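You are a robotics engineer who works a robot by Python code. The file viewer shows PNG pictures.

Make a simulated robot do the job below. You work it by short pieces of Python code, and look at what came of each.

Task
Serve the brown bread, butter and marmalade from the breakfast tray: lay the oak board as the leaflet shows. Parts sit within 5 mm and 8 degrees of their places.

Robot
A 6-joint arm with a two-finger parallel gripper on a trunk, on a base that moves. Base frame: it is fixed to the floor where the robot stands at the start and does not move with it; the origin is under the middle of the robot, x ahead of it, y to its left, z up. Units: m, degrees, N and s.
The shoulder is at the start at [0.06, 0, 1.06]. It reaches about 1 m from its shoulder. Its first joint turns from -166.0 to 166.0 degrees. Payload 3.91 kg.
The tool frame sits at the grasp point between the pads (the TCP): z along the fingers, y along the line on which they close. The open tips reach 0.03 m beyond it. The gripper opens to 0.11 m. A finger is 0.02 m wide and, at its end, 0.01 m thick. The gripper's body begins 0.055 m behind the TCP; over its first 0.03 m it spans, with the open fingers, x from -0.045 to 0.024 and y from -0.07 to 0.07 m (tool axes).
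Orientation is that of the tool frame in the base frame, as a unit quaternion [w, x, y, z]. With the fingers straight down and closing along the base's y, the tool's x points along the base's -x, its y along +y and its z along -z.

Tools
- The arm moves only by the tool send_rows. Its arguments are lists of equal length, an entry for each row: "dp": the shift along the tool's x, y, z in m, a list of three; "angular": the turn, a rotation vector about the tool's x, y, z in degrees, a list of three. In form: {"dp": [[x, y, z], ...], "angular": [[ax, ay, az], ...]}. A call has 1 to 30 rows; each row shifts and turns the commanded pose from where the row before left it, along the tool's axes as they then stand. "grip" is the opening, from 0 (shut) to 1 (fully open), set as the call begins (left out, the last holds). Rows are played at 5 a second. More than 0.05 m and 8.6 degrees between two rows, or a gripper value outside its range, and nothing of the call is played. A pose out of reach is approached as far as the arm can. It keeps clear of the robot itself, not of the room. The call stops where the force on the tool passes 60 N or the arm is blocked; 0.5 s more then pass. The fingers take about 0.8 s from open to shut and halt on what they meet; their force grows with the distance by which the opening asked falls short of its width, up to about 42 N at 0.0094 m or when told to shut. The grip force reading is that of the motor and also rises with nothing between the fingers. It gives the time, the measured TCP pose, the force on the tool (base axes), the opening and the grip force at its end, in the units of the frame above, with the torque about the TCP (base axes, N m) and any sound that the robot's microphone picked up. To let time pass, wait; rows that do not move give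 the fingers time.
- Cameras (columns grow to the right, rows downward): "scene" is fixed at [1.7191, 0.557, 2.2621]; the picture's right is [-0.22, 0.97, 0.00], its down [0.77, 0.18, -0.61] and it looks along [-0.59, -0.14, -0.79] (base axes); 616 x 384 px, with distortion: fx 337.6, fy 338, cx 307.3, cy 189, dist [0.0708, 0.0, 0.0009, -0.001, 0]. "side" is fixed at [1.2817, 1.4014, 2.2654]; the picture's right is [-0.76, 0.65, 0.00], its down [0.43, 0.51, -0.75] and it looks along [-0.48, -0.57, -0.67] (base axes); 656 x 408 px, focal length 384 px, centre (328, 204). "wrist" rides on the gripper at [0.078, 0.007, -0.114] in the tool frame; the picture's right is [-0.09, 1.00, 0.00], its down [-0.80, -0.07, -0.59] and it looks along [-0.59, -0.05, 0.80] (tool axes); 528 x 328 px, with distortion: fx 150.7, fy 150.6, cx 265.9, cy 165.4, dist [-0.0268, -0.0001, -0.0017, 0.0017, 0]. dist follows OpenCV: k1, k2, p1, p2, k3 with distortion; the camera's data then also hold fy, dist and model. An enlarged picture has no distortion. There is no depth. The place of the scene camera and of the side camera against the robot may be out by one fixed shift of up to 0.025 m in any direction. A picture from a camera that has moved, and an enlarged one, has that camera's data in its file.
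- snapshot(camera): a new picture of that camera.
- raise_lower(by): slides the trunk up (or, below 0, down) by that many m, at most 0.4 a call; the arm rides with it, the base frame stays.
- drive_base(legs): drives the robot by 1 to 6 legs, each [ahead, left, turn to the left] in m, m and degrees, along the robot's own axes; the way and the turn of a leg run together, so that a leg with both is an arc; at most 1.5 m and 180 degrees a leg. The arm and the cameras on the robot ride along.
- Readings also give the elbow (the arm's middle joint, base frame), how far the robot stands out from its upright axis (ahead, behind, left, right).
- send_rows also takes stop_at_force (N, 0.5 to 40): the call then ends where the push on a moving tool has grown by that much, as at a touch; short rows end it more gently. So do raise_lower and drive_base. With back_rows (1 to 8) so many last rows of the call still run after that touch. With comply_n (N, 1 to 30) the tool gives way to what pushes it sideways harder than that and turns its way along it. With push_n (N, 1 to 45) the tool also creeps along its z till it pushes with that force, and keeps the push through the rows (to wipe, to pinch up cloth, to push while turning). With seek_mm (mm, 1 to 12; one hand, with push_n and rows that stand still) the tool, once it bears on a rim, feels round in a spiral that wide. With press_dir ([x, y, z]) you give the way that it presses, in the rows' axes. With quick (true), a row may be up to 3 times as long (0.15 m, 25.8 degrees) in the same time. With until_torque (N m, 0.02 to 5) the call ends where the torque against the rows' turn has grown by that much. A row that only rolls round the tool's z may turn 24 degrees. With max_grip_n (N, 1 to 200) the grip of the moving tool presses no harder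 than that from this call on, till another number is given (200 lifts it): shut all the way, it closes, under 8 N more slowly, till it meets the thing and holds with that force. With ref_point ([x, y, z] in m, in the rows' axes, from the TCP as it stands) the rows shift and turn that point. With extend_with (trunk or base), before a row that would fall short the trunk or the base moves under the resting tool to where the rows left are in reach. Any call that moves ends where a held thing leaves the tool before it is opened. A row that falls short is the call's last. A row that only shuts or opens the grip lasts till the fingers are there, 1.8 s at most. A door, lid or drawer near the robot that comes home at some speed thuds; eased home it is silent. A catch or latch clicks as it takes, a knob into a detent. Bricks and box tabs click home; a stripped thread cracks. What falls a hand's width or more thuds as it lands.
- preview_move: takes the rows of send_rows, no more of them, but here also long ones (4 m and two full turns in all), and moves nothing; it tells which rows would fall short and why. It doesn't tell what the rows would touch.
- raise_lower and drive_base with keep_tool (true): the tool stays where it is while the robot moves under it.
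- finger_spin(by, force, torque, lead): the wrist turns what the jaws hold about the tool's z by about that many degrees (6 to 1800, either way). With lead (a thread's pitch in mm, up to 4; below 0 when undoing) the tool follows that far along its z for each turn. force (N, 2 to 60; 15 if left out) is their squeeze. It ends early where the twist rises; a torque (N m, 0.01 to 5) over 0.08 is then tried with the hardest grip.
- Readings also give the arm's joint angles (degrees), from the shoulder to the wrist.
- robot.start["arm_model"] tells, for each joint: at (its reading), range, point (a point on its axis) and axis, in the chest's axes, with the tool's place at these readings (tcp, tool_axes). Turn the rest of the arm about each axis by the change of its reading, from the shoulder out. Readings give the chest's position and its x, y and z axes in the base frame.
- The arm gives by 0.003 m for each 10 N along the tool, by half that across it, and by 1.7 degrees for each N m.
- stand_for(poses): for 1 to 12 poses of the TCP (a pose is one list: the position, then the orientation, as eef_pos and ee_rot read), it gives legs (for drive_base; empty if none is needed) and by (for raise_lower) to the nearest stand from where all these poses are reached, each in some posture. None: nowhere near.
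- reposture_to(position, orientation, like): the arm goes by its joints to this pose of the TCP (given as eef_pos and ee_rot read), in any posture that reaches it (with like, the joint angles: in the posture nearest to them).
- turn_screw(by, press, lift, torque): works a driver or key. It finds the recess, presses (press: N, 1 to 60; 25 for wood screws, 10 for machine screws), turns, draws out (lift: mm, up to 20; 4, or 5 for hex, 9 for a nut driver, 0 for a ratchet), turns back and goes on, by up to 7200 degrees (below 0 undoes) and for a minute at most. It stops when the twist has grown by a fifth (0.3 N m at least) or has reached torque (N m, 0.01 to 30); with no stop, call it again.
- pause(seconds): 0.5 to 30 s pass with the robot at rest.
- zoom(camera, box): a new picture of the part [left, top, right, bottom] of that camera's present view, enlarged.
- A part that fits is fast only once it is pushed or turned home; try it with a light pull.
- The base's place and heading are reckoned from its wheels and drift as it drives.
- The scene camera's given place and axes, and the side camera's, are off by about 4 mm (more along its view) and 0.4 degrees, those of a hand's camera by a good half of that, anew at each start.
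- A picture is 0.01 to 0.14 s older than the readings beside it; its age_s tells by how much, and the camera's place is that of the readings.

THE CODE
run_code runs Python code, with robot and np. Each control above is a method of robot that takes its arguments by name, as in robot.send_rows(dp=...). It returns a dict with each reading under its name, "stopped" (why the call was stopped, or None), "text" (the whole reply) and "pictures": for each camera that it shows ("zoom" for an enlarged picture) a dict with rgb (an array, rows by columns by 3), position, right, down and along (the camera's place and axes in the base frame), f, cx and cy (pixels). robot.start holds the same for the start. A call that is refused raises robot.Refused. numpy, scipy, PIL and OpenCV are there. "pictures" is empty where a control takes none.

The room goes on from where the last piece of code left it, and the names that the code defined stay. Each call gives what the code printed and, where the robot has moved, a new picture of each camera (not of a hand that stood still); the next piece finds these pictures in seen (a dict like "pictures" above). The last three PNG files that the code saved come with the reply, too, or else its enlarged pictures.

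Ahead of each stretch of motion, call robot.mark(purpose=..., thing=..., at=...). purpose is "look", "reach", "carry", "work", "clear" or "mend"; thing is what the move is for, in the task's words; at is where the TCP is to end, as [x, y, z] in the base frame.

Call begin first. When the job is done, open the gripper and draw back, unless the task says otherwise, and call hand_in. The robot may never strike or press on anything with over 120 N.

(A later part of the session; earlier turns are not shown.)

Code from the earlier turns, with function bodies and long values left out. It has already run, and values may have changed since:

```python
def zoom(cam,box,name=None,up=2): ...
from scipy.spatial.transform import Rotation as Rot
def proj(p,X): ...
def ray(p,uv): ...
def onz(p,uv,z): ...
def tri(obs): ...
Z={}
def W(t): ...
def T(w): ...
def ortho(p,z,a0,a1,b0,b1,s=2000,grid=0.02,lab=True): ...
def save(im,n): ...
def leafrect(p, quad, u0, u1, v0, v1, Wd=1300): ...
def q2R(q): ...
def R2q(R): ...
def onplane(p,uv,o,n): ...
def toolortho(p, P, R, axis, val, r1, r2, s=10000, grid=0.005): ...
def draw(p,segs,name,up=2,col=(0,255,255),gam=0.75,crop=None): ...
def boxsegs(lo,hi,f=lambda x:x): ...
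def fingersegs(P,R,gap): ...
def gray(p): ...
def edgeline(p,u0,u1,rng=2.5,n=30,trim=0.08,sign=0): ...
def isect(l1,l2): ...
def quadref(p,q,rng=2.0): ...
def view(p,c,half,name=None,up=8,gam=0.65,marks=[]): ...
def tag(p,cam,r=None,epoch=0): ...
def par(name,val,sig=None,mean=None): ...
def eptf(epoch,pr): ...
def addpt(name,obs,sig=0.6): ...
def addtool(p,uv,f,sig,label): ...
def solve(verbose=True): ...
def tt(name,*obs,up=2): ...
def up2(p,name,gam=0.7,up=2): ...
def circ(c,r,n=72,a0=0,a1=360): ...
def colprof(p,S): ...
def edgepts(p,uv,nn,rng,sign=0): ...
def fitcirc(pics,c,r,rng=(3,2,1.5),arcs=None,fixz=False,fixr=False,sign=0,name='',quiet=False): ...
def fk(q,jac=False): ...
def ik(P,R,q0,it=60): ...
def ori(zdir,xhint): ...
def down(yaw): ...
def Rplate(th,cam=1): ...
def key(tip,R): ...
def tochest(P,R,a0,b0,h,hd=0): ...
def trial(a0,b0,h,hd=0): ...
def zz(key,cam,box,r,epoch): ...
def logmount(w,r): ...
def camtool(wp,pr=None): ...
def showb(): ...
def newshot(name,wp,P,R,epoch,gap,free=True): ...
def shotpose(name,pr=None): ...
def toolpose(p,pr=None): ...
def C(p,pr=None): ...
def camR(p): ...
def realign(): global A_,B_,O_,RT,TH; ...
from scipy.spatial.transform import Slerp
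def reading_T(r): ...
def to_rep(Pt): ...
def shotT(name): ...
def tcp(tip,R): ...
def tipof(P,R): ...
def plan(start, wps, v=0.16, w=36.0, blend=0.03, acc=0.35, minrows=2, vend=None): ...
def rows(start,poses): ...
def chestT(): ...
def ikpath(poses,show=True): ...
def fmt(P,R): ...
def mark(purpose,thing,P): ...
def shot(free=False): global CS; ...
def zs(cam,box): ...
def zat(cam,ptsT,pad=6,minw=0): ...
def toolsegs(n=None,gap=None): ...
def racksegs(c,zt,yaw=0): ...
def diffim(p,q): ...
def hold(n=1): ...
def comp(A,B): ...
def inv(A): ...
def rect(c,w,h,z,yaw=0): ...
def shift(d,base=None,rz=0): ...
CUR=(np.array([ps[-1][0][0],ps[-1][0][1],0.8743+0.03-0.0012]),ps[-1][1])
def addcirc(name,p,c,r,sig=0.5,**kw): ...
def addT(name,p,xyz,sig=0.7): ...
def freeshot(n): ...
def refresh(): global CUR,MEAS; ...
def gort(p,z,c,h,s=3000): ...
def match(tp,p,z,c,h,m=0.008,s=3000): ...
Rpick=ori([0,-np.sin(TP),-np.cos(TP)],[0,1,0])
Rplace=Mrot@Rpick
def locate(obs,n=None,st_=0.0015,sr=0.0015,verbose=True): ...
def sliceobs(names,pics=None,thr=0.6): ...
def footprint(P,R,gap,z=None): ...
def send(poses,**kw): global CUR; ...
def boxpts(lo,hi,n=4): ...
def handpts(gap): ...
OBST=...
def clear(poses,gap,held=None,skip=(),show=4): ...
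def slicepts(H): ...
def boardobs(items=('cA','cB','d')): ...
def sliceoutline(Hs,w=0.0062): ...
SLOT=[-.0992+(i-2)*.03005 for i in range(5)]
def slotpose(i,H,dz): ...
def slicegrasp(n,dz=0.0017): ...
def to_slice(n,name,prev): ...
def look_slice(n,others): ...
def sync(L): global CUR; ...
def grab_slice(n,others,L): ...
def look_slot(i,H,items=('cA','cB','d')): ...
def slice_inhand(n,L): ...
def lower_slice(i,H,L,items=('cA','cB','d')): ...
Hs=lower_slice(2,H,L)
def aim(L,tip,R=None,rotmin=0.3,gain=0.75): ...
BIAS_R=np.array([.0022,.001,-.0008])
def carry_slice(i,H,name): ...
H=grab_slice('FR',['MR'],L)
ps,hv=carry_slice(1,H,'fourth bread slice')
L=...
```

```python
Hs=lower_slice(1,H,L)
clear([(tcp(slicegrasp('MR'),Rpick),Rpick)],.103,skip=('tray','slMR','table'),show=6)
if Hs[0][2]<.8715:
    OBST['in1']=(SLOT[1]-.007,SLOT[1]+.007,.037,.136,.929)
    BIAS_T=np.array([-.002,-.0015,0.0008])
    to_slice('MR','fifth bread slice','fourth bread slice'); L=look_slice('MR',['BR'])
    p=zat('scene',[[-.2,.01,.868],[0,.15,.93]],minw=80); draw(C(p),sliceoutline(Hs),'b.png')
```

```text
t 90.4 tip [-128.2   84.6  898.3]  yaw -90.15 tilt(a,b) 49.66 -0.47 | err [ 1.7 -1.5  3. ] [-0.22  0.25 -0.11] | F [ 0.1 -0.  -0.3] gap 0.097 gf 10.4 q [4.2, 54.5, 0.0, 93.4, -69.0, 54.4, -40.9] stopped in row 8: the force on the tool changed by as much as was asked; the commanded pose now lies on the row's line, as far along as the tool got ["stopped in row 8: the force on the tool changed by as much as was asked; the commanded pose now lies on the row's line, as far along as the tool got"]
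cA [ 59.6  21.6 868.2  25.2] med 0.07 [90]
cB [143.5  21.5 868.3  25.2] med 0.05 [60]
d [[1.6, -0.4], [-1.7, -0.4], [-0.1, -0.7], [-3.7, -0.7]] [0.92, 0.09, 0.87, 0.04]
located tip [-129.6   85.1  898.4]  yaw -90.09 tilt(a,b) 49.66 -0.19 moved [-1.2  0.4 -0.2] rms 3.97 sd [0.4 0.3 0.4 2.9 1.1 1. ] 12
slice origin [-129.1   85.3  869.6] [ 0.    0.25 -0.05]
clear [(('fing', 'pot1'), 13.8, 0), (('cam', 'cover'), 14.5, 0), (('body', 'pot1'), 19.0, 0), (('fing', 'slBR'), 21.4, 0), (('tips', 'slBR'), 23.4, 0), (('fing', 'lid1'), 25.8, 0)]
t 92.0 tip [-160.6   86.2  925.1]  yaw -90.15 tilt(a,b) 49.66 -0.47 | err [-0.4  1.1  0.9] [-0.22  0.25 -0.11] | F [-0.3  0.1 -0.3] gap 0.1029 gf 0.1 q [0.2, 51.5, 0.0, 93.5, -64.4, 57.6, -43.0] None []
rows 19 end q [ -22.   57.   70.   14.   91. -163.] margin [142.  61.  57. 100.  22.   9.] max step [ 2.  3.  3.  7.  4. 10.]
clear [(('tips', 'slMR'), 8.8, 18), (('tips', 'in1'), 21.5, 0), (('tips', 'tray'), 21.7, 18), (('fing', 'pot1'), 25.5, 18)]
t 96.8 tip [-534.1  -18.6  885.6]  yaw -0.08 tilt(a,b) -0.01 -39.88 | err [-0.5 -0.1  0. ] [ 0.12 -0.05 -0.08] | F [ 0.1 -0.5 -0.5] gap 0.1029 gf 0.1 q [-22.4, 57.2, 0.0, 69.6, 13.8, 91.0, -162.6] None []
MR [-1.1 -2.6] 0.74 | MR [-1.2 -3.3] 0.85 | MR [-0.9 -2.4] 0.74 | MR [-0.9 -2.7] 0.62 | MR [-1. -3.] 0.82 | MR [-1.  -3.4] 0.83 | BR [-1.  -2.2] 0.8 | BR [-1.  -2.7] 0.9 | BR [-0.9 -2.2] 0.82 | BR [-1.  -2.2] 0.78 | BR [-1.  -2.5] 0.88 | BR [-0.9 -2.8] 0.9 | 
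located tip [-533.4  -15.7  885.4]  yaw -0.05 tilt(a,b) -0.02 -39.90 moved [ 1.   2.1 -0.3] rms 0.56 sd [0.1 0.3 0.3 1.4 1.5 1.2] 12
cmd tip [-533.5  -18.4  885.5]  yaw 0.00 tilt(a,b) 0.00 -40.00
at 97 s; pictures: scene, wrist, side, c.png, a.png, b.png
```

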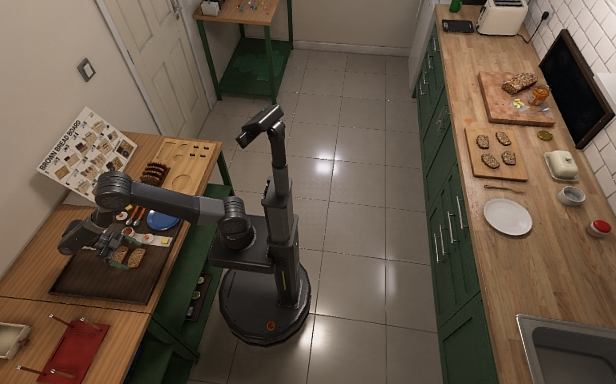

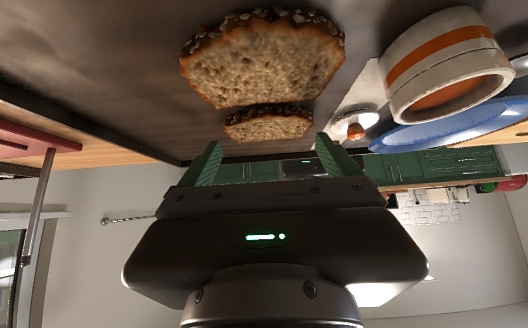

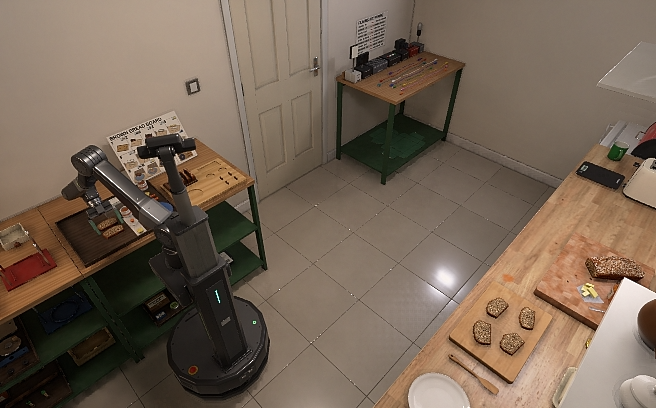

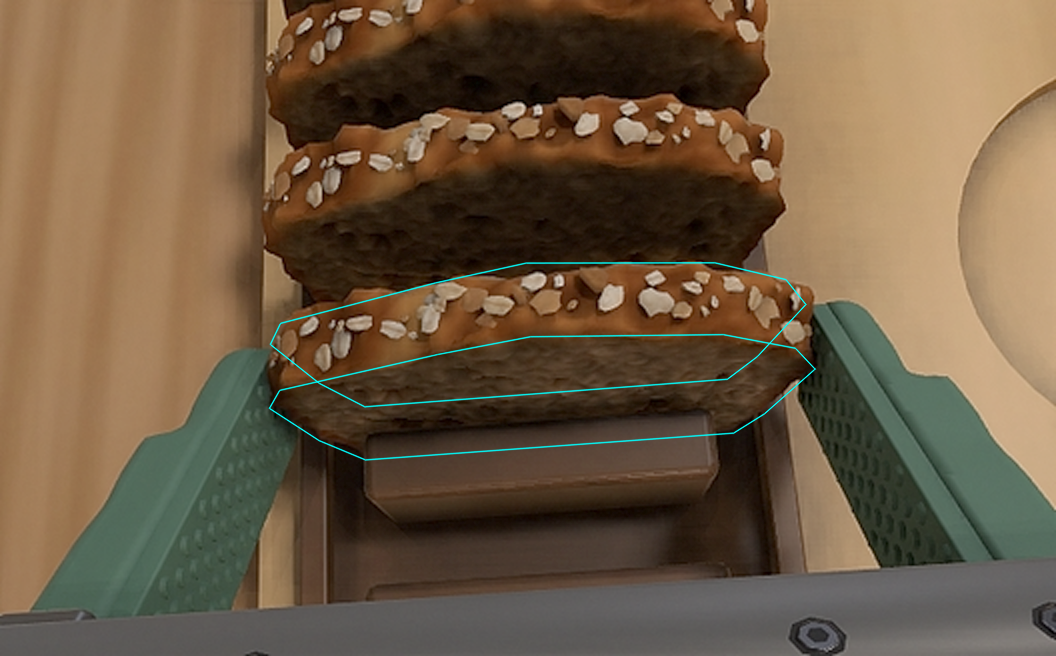

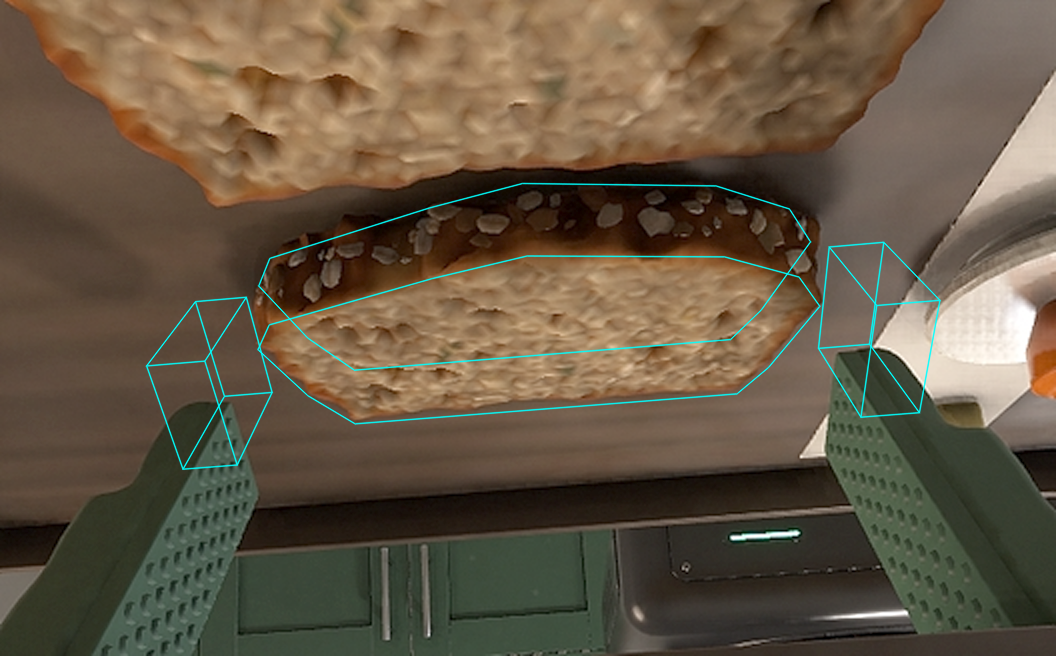

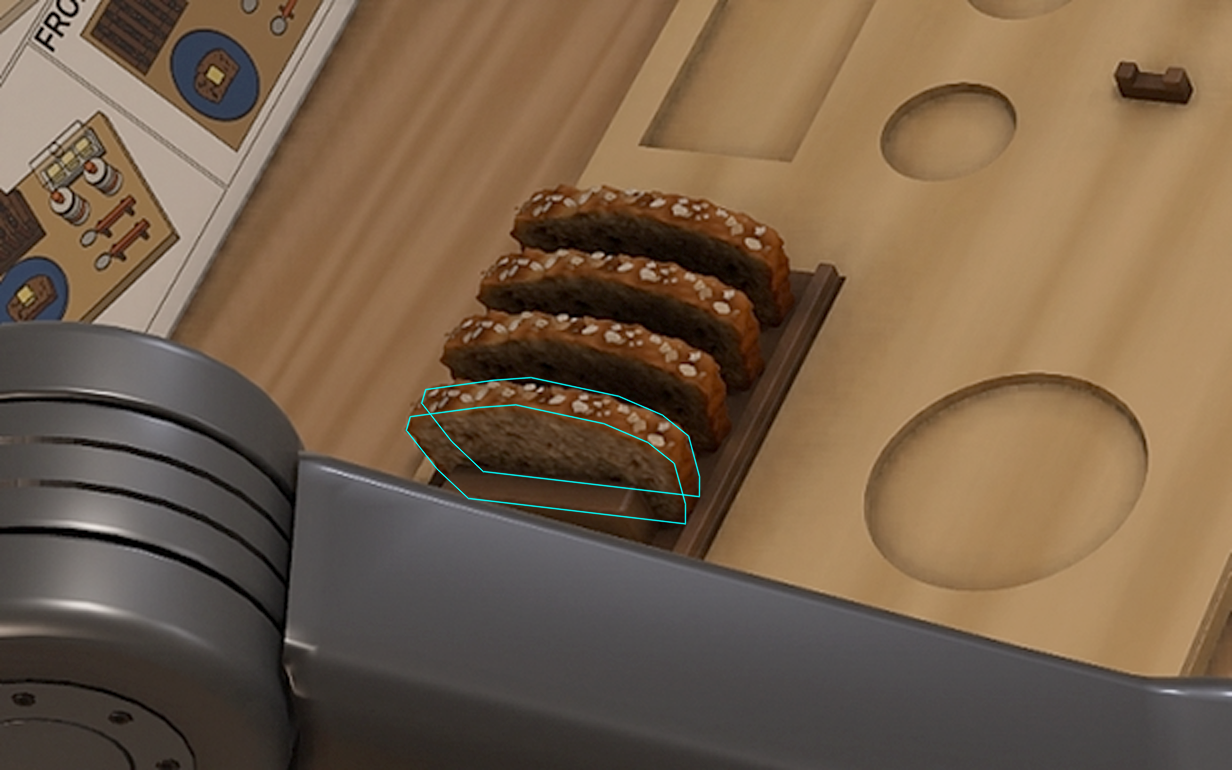

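```python
H=grab_slice('MR',['BR'],L); print(H[0].round(4))
Z['w_plate_low2']=zat('wrist',[[-.39,-.054,.874],[-.37,-.11,.874],[-.35,.01,.874],[-.36,-.054,.857]],pad=8)
up2(Z['w_plate_low2'],'b.png',gam=0.5)
ps,hv=carry_slice(0,H,'fifth bread slice')
if clear(ps[3:],.097,slicepts(H))>0.004:
    r=send(ps); L=look_slot(0,H,('cA','cB','cP'))
```

```text
t 98.4 tip [-532.1  -18.8  866.5]  yaw -0.08 tilt(a,b) -0.01 -39.88 | err [-0.1 -2.1  1.7] [ 0.12 -0.05 -0.08] | F [ 0.7 -0.5  0.1] gap 0.1029 gf 0.0 q [-22.3, 59.0, 0.0, 70.0, 13.7, 88.9, -163.3] None []
t 99.6 tip [-532.   -18.4  866.1]  yaw -0.15 tilt(a,b) -0.06 -40.06 | err [-0.  -1.8  1.4] [-0.06 -0.07 -0.15] | F [-0.1 -0.1  0.1] gap 0.0969 gf 10.7 q [-22.3, 59.2, 0.0, 69.8, 13.7, 89.1, -163.2] None ['mean force: [0.04, 0.05, 0.07]']
BR [-1.6 -3.5] 0.77 | BR [-1.4 -4.2] 0.86 | BR [-0.8 -3.5] 0.76 | BR [-1.6 -3.3] 0.72 | BR [-1.4 -3.5] 0.85 | BR [-0.9 -4. ] 0.83 | 
located tip [-530.9  -16.8  864.6]  yaw -0.11 tilt(a,b) 0.07 -40.09 moved [ 1.2  2.3 -1. ] rms 0.58 sd [0.1 0.5 0.4 1.5 1.5 1.5] 6
[-0.0213 -0.0003  0.0496]
rows 23 end q [  0.  52.  93. -65.  58. -43.] margin [142.  59.  59.  99.  20.   9.] max step [2. 3. 2. 6. 3. 9.]
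clear [(('held', 'rack'), 5.2, 19), (('held', 'in1'), 14.3, 19), (('tips', 'in1'), 15.7, 19), (('held', 'board'), 28.5, 19)]
t 105.1 tip [-161.    83.3  925.3]  yaw -89.79 tilt(a,b) 49.83 0.15 | err [-2.6 -3.9 -0.3] [-0.21  0.08  0.37] | F [-0.1 -0.2  0.1] gap 0.0969 gf 10.6 q [0.2, 51.2, 0.0, 93.9, -64.8, 57.5, -42.7] None []
cA [ 58.4  21.1 868.2  25.1] med 0.08 [90]
cB [142.2  20.9 868.3  25.2] med 0.1 [80]
cP [-99.3 -60.5 868.2  49.4] med 0.06 [90]
located tip [-161.2   84.6  925.7]  yaw -89.78 tilt(a,b) 49.77 0.13 moved [-0.5  1.   0.2] rms 0.14 sd [0.2 0.3 0.4 1.2 1.  0.8] 12
cmd tip [-158.4   87.1  925.6]  yaw -90.16 tilt(a,b) 49.91 -0.08
slice origin [-159.9   84.9  896.7] slot -0.1593 [-0.24  0.15  0.38]
at 105 s; pictures: scene, wrist, side, b.png, a.png
```

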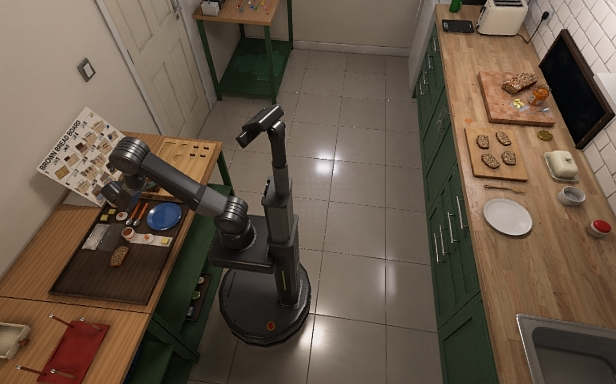

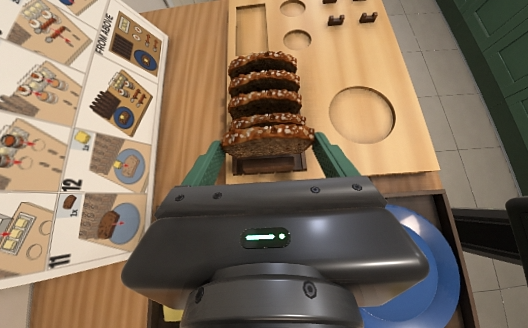

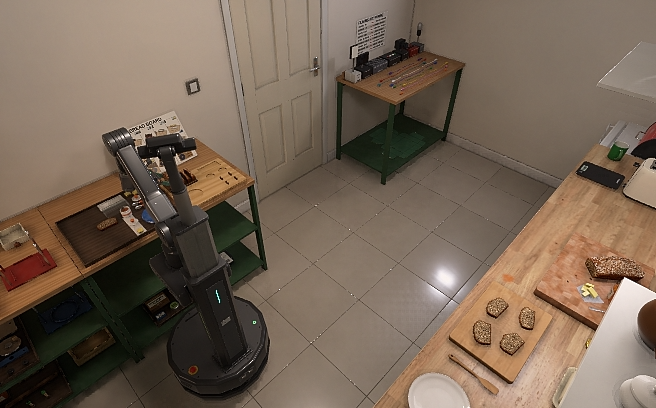

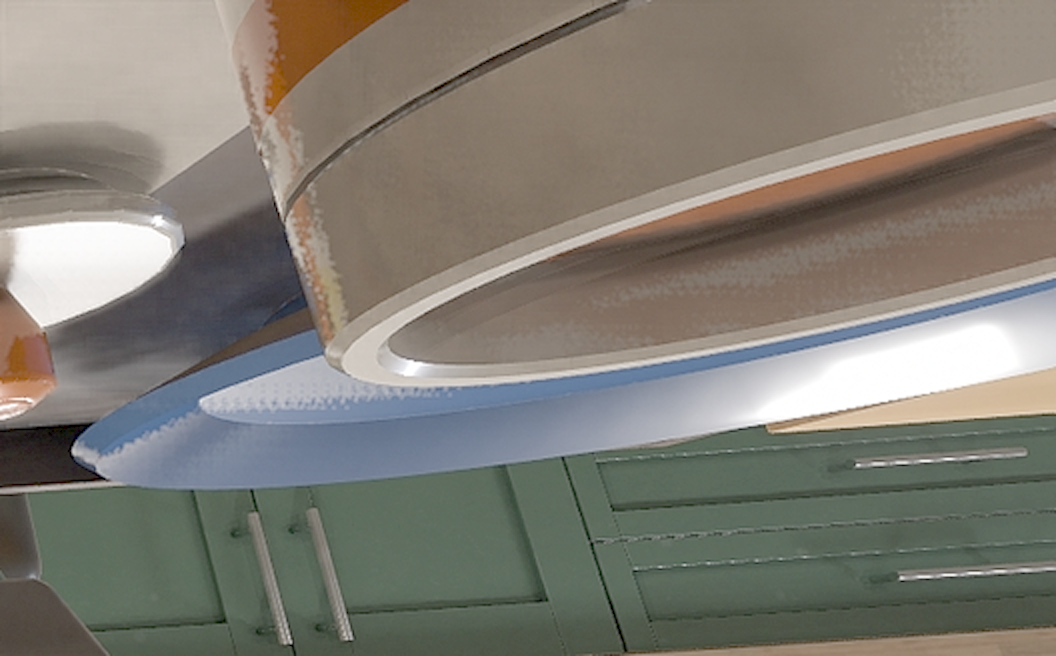

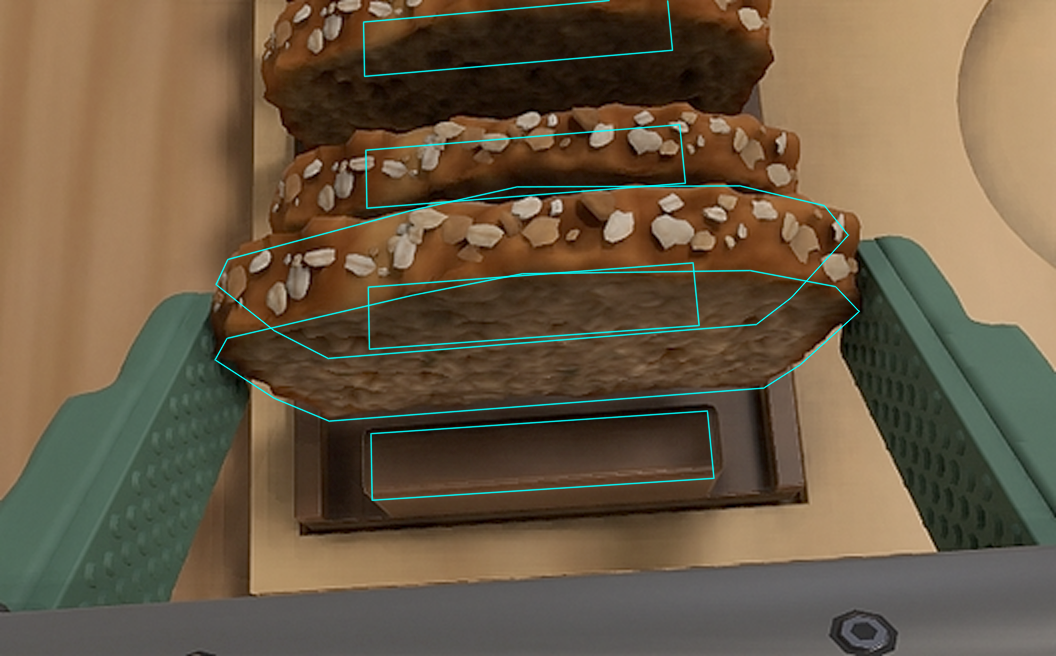

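```python
Hs=lower_slice(0,H,L,('cA','cB','cP'))
Z['sc_dish']=zat('scene',[[-.52,.1,.857],[-.38,.25,.9],[-.52,.25,.857],[-.38,.1,.9]],minw=90)
Z['si_dish']=zat('side',[[-.52,.1,.857],[-.38,.25,.9],[-.52,.25,.857],[-.38,.1,.9]],minw=100)
save(np.vstack([ortho(C(Z['sc_mid']),0.8695,-0.53,-0.3,0.16,0.26,s=5000,grid=0.01),ortho(C(Z['si_mid']),0.8695,-0.53,-0.3,0.16,0.26,s=5000,grid=0.01)]),'a.png')
save(np.vstack([ortho(C(Z['w2_trayR']),0.8695,-0.53,-0.3,0.16,0.26,s=5000,grid=0.01),ortho(C(Z['w3_full']),0.8695,-0.53,-0.3,0.16,0.26,s=5000,grid=0.01)]),'b.png')
```

```text
t 107.4 tip [-160.    84.9  897.7]  yaw -89.69 tilt(a,b) 49.83 0.22 | err [ 0.7 -0.9  2.3] [-0.25  0.09  0.47] | F [ 0.6 -0.4  0.2] gap 0.0968 gf 10.0 q [0.6, 54.4, 0.0, 93.9, -67.0, 56.0, -39.4] stopped in row 8: the force on the tool changed by as much as was asked; the commanded pose now lies on the row's line, as far along as the tool got ["stopped in row 8: the force on the tool changed by as much as was asked; the commanded pose now lies on the row's line, as far along as the tool got"]
cA [ 59.2  21.8 868.2  25.3] med 0.1 [88]
cB [143.4  22.  868.3  25.2] med 0.05 [44]
cP [-98.8 -60.  868.2  49.6] med 0.07 [90]
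located tip [-160.4   85.4  897.7]  yaw -89.79 tilt(a,b) 49.78 0.12 moved [-0.5  0.3 -0.2] rms 0.39 sd [0.2 0.3 0.4 1.2 1.  0.8] 12
slice origin [-159.1   85.6  868.7] [-0.24  0.13  0.37]
at 107 s; pictures: scene, wrist, side, c.png, a.png, b.png
```

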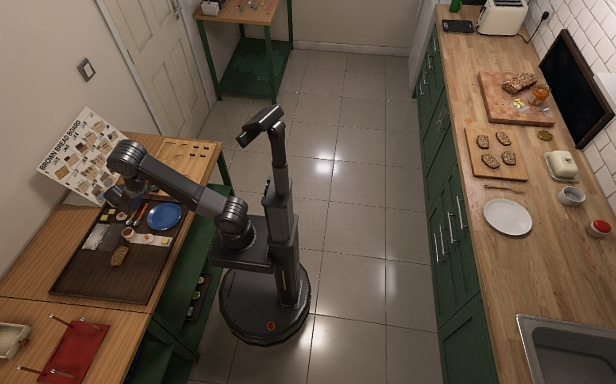

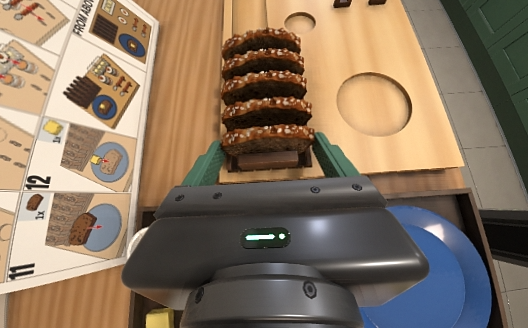

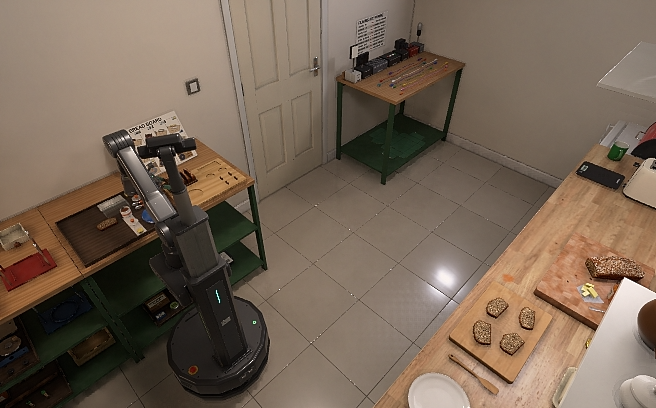

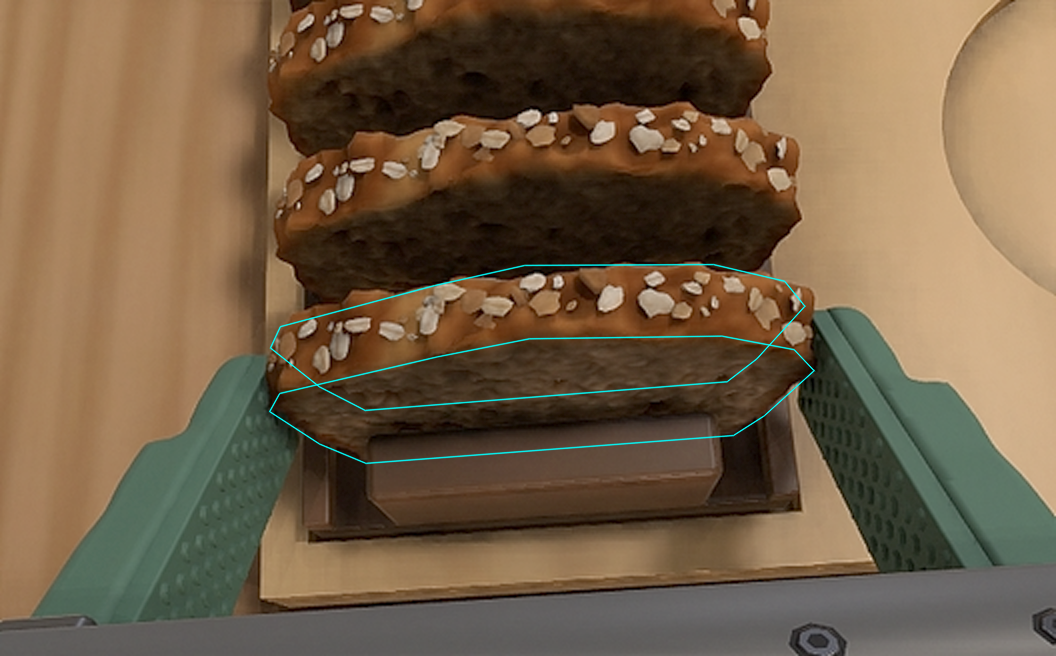

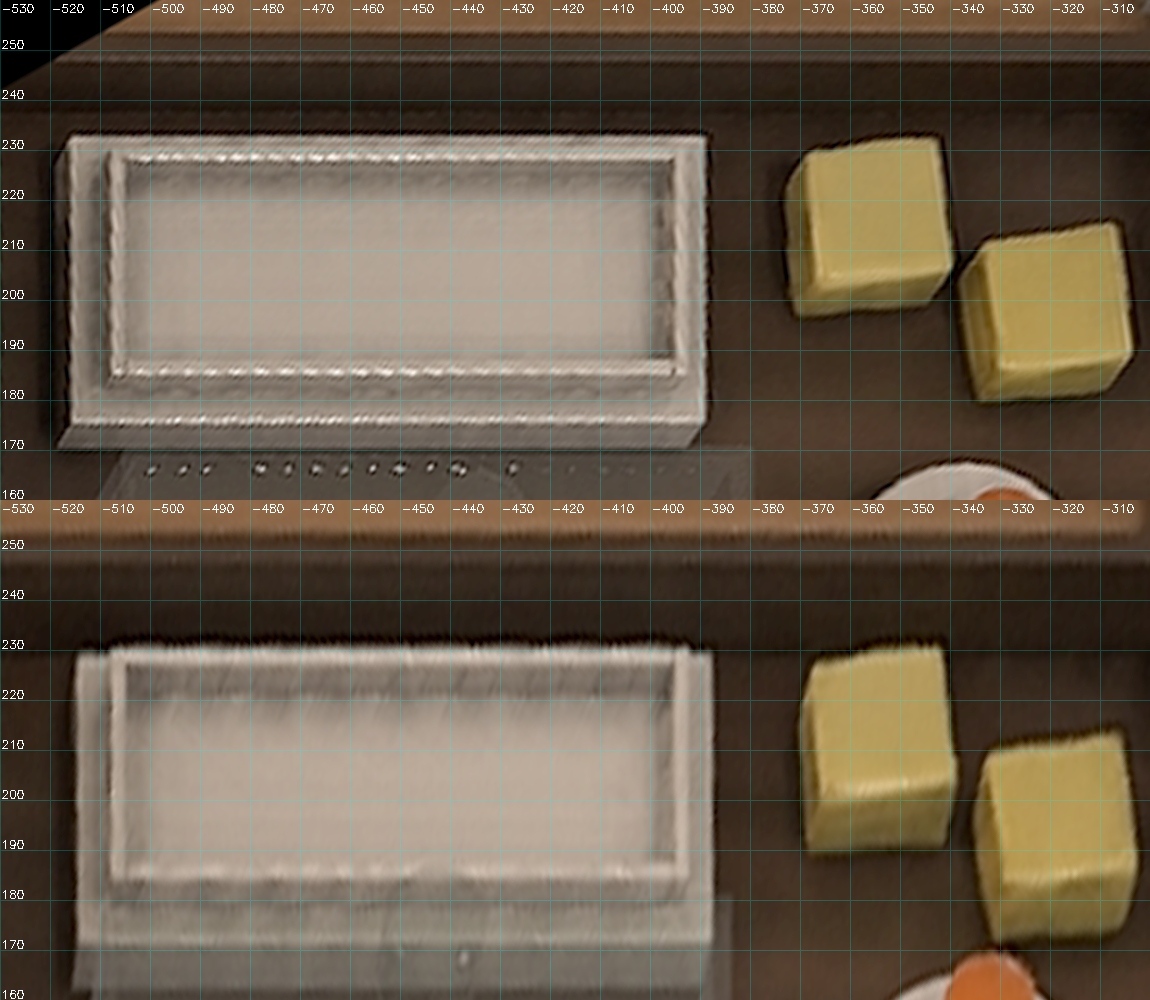

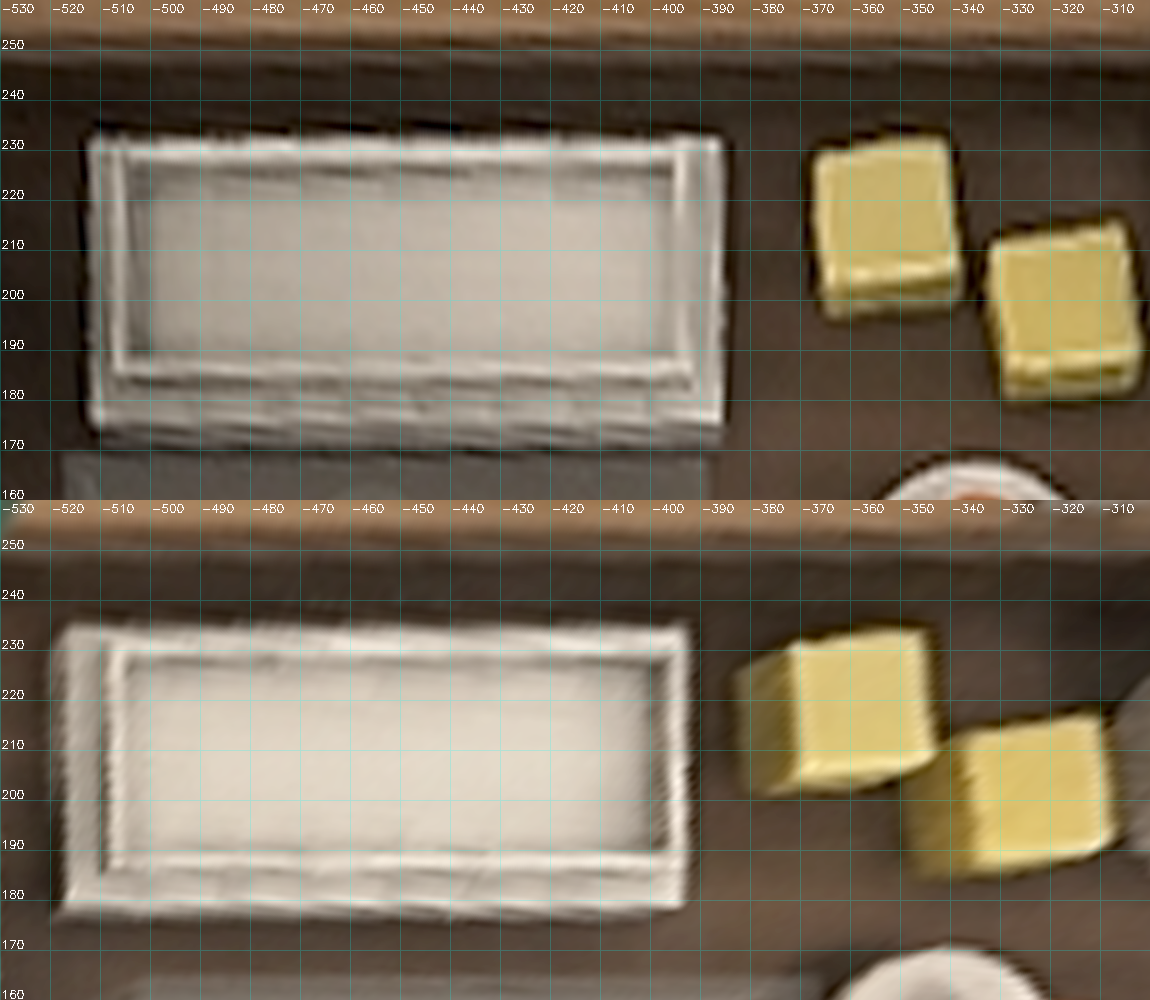

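```python
OBST['in0']=(SLOT[0]-.007,SLOT[0]+.007,.037,.136,.929)
back=shift(-0.04*CUR[1][:,2]); mark('clear','fifth bread slice',back[0])
r=send(hold()+plan(CUR,[back],v=0.12,acc=0.3),grip=0.103/0.11)
R0_=down(0); DISH=np.array([-.4498,.2076]); t1=np.array([*DISH,.893])+[-.001,-.001,0]
ps=plan(CUR,[(tcp(t1+[.03,-.02,.06],R0_),R0_),(tcp(t1,R0_),R0_)],v=0.18,w=35,acc=0.35,blend=0.035); ikpath(ps)
if min(clear(ps[:6],.103),clear(ps[5:],.052))>0.004:
    mark('reach','butter dish',tcp([*DISH,.865],R0_)); r=send(ps,grip=0.052/0.11)
    shot(); print(fmt(*shotT(CS)))
    Z['w_d1']=zat('wrist',[[-.52,.17,.857],[-.37,.17,.857],[-.52,.25,.857],[-.37,.25,.857]])
    save(ortho(C(Z['w_d1']),0.8695,-0.53,-0.37,0.16,0.26,s=8000,grid=0.01),'a.png')
    Z['w_d2']=zat('wrist',[[-.39,.12,.857],[-.26,.12,.857],[-.39,.245,.857],[-.26,.245,.87]])
    up2(Z['w_d2'],'b.png')
    p=zat('scene',[[-.2,.01,.868],[0,.15,.93]],minw=80); draw(C(p),sliceoutline(Hs),'c.png')
```

```text
t 109.1 tip [-189.3   86.   923.6]  yaw -89.84 tilt(a,b) 49.67 -0.01 | err [1.6 0.6 0.1] [-0.3   0.24  0.31] | F [-0.3 -0.2  0.2] gap 0.103 gf 0.1 q [-3.2, 51.5, 0.0, 93.7, -62.5, 59.3, -41.7] None []
rows 12 end q [-13.  58.  58.  -0.  64. -77.] margin [151.  60.  56. 102.  48.  93.] max step [2. 3. 5. 9. 2. 6.]
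clear [(('tips', 'in0'), 23.7, 0), (('tips', 'pot2'), 27.5, 3), (('tips', 'rack'), 35.8, 0), (('tips', 'spoons'), 43.8, 2)]
clear [(('tips', 'cover'), 10.9, 6), (('tips', 'dish'), 21.5, 6), (('tips', 'wallB'), 22.0, 6), (('tips', 'cknob'), 24.9, 5)]
t 112.2 tip [-448.5  207.8  893.4]  yaw -89.78 tilt(a,b) -0.00 0.00 | err [2.3 1.2 0.4] [0.   0.   0.22] | F [ 0.2 -0.2 -1. ] gap 0.061 gf 0.0 q [-13.0, 58.0, 0.0, 57.6, 0.1, 64.2, -77.9] None []
tip [-448.6  208.3  894.1]  yaw -89.83 tilt(a,b) -0.04 0.02
at 112 s; pictures: scene, wrist, side, a.png, b.png, c.png
```

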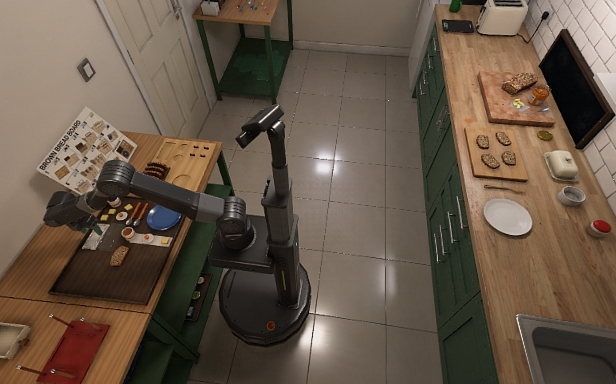

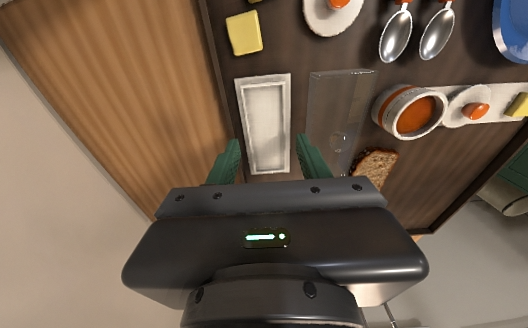

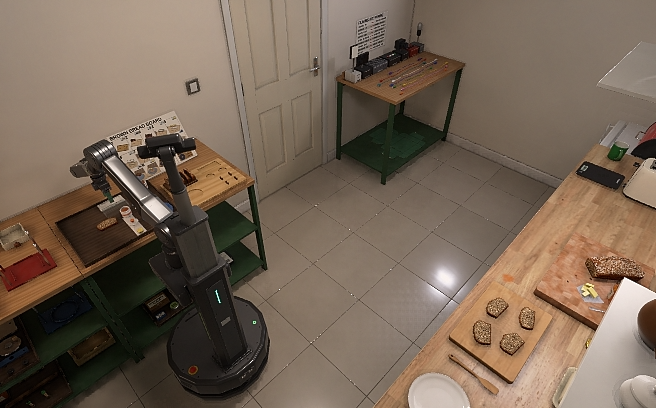

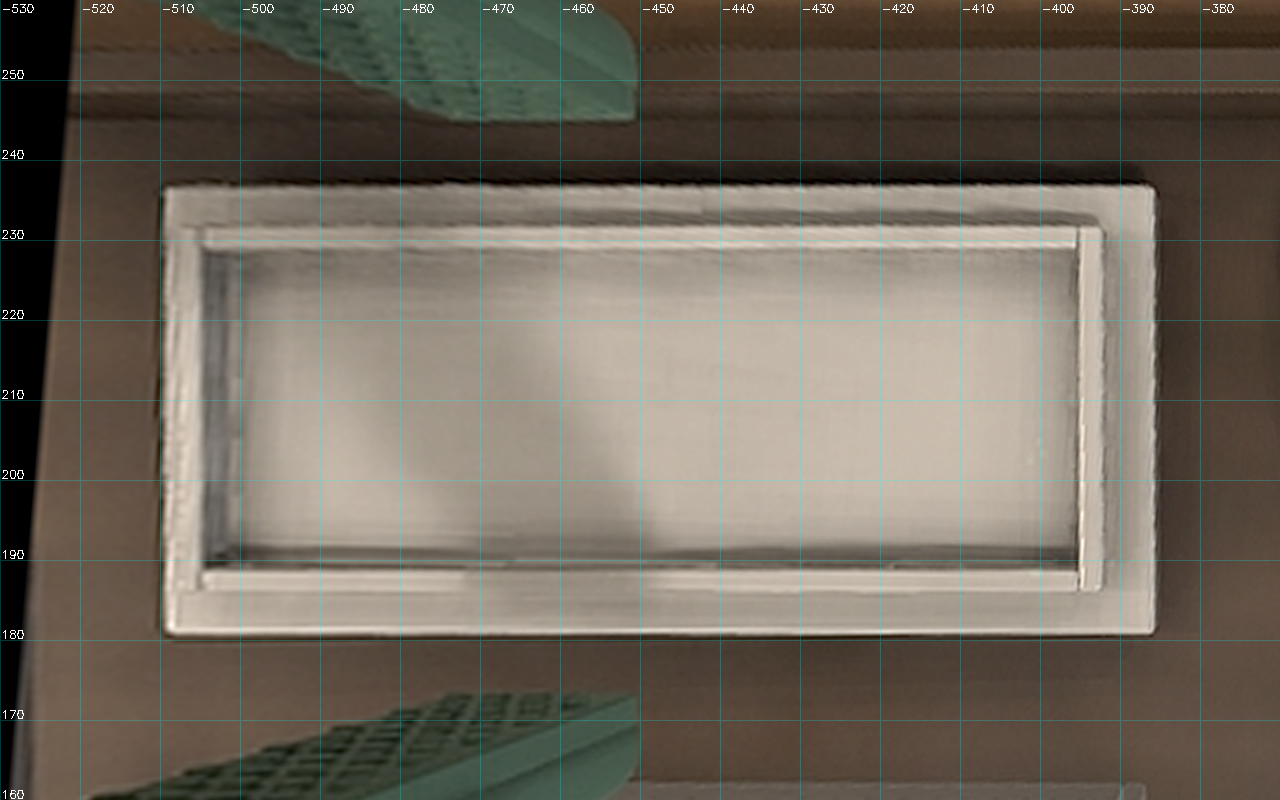

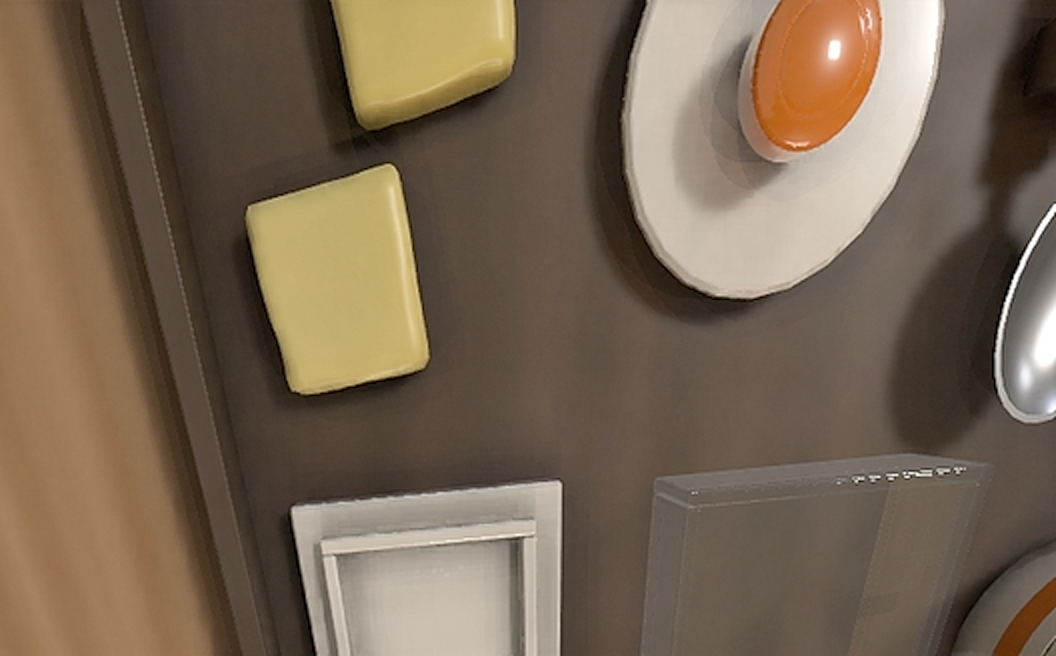

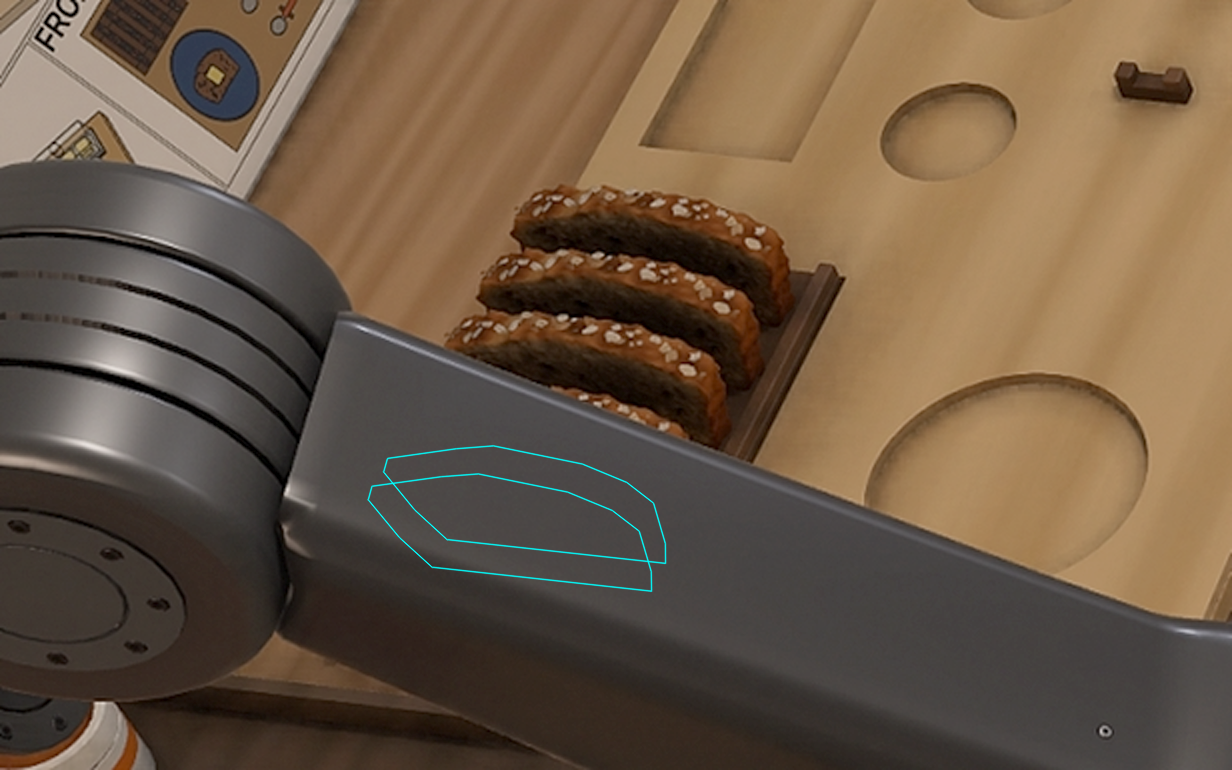

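```python
L=shotT(CS); sync(L)
e=aim(L,[-.4499,.2089,.8652],R0_)
r=send(plan(CUR,[shift([0,0,.02],e),e],v=0.025,acc=0.1,blend=0.003),grip=0.052/0.11,max_grip_n=200,stop_at_force=3)
if r['finger_gap']<0.054:
    r=send(hold(),grip=0,max_grip_n=22)
shot(); LG=shotT(CS); print(fmt(*LG))
Z['w_d3']=zat('wrist',[[-.52,.17,.857],[-.37,.17,.857],[-.52,.25,.857],[-.37,.25,.857]])
save(ortho(C(Z['w_d3']),0.8695,-0.53,-0.37,0.16,0.26,s=8000,grid=0.01),'a.png')
```

```text
t 114.5 tip [-450.9  207.   867.3]  yaw -89.78 tilt(a,b) -0.00 0.00 | err [-1.4 -1.8  2.1] [0.   0.   0.22] | F [0.4 0.2 0.1] gap 0.0518 gf 0.0 q [-13.1, 60.0, 0.0, 58.4, 0.1, 61.5, -77.8] stopped in row 8: the force on the tool changed by as much as was asked; the commanded pose now lies on the row's line, as far along as the tool got ["stopped in row 8: the force on the tool changed by as much as was asked; the commanded pose now lies on the row's line, as far along as the tool got"]
t 115.5 tip [-449.7  207.1  866.5]  yaw -89.78 tilt(a,b) -0.00 0.00 | err [-0.1 -1.7 -1.2] [0.   0.   0.22] | F [ 0.7  0.2 -0.4] gap 0.0455 gf 20.4 q [-13.0, 60.1, 0.0, 58.3, 0.1, 61.6, -77.8] None ['mean force: [-0.18, 0.12, 0.36]']
tip [-449.8  207.7  866.4]  yaw -89.79 tilt(a,b) 0.01 -0.06
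at 116 s; pictures: scene, wrist, side, a.png
```

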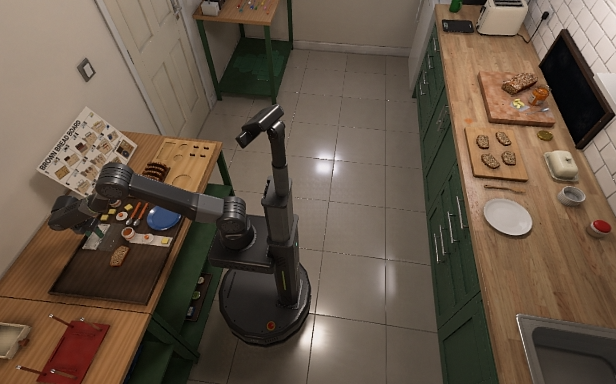

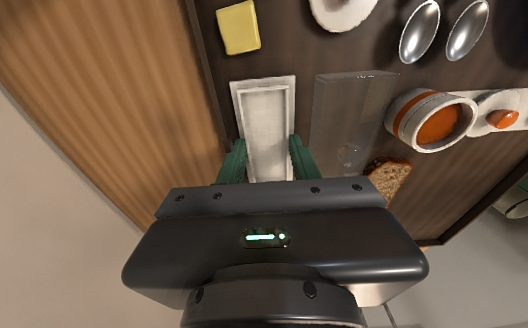

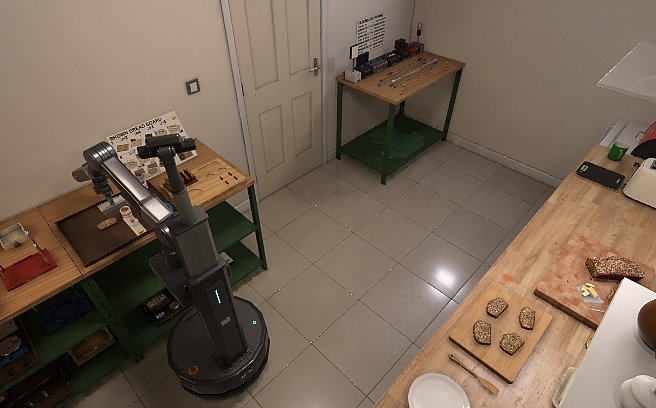

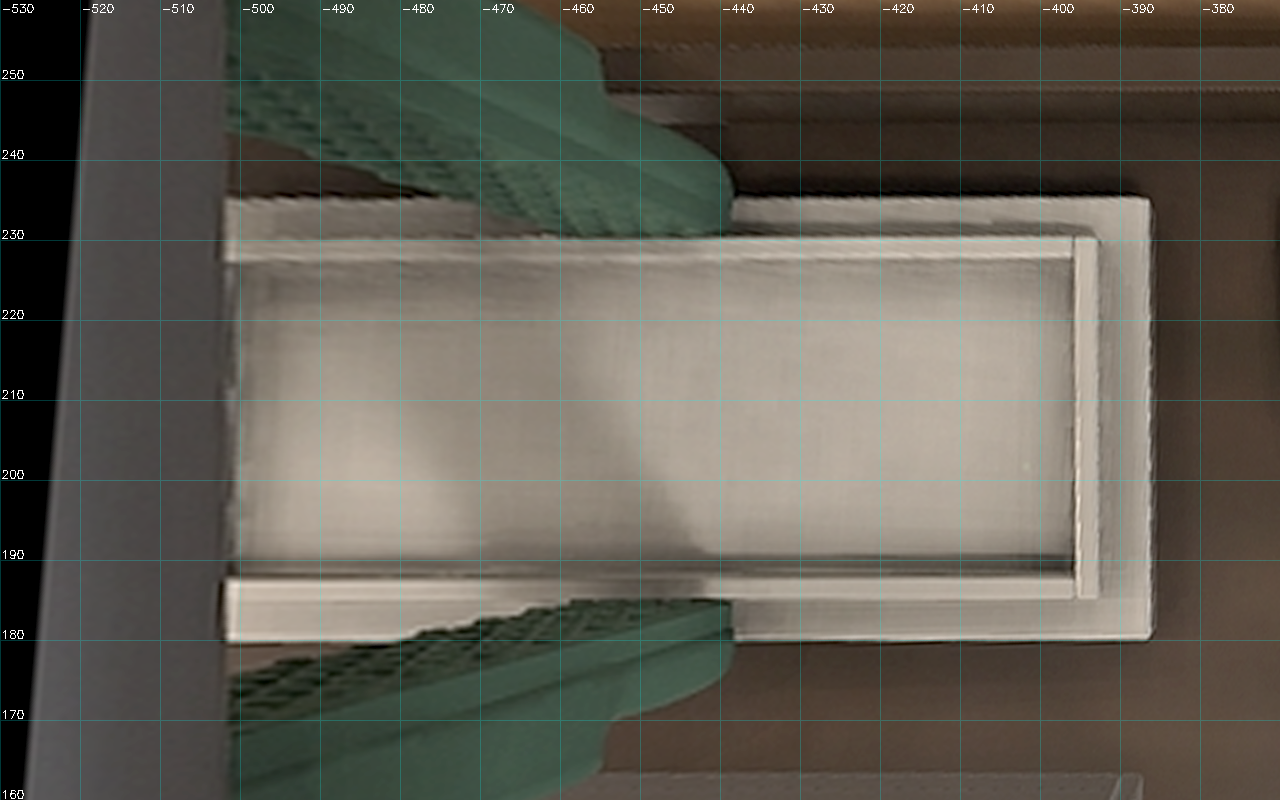

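```python
p=zat('wrist',[[-.465,.23,.865],[-.435,.24,.865],[-.45,.225,.88]],pad=5); p2=zat('wrist',[[-.465,.185,.865],[-.435,.175,.865],[-.45,.19,.88]],pad=5)
P,R=shotpose(CS)
a=toolortho(C(p),P,R,1,-0.02275,(-0.02,0.025),(0.01,0.045),s=14000,grid=0.005); b=toolortho(C(p2),P,R,1,0.02275,(-0.02,0.025),(0.01,0.045),s=14000,grid=0.005)
save(np.hstack([a,b]),'a.png')
p=zat('side',[[-.52,.17,.857],[-.38,.25,.9]],minw=80); up2(p,'b.png')
p=zat('scene',[[-.52,.17,.857],[-.38,.25,.9]],minw=80); up2(p,'c.png')
```

```text
at 116 s; pictures: a.png, b.png, c.png
```

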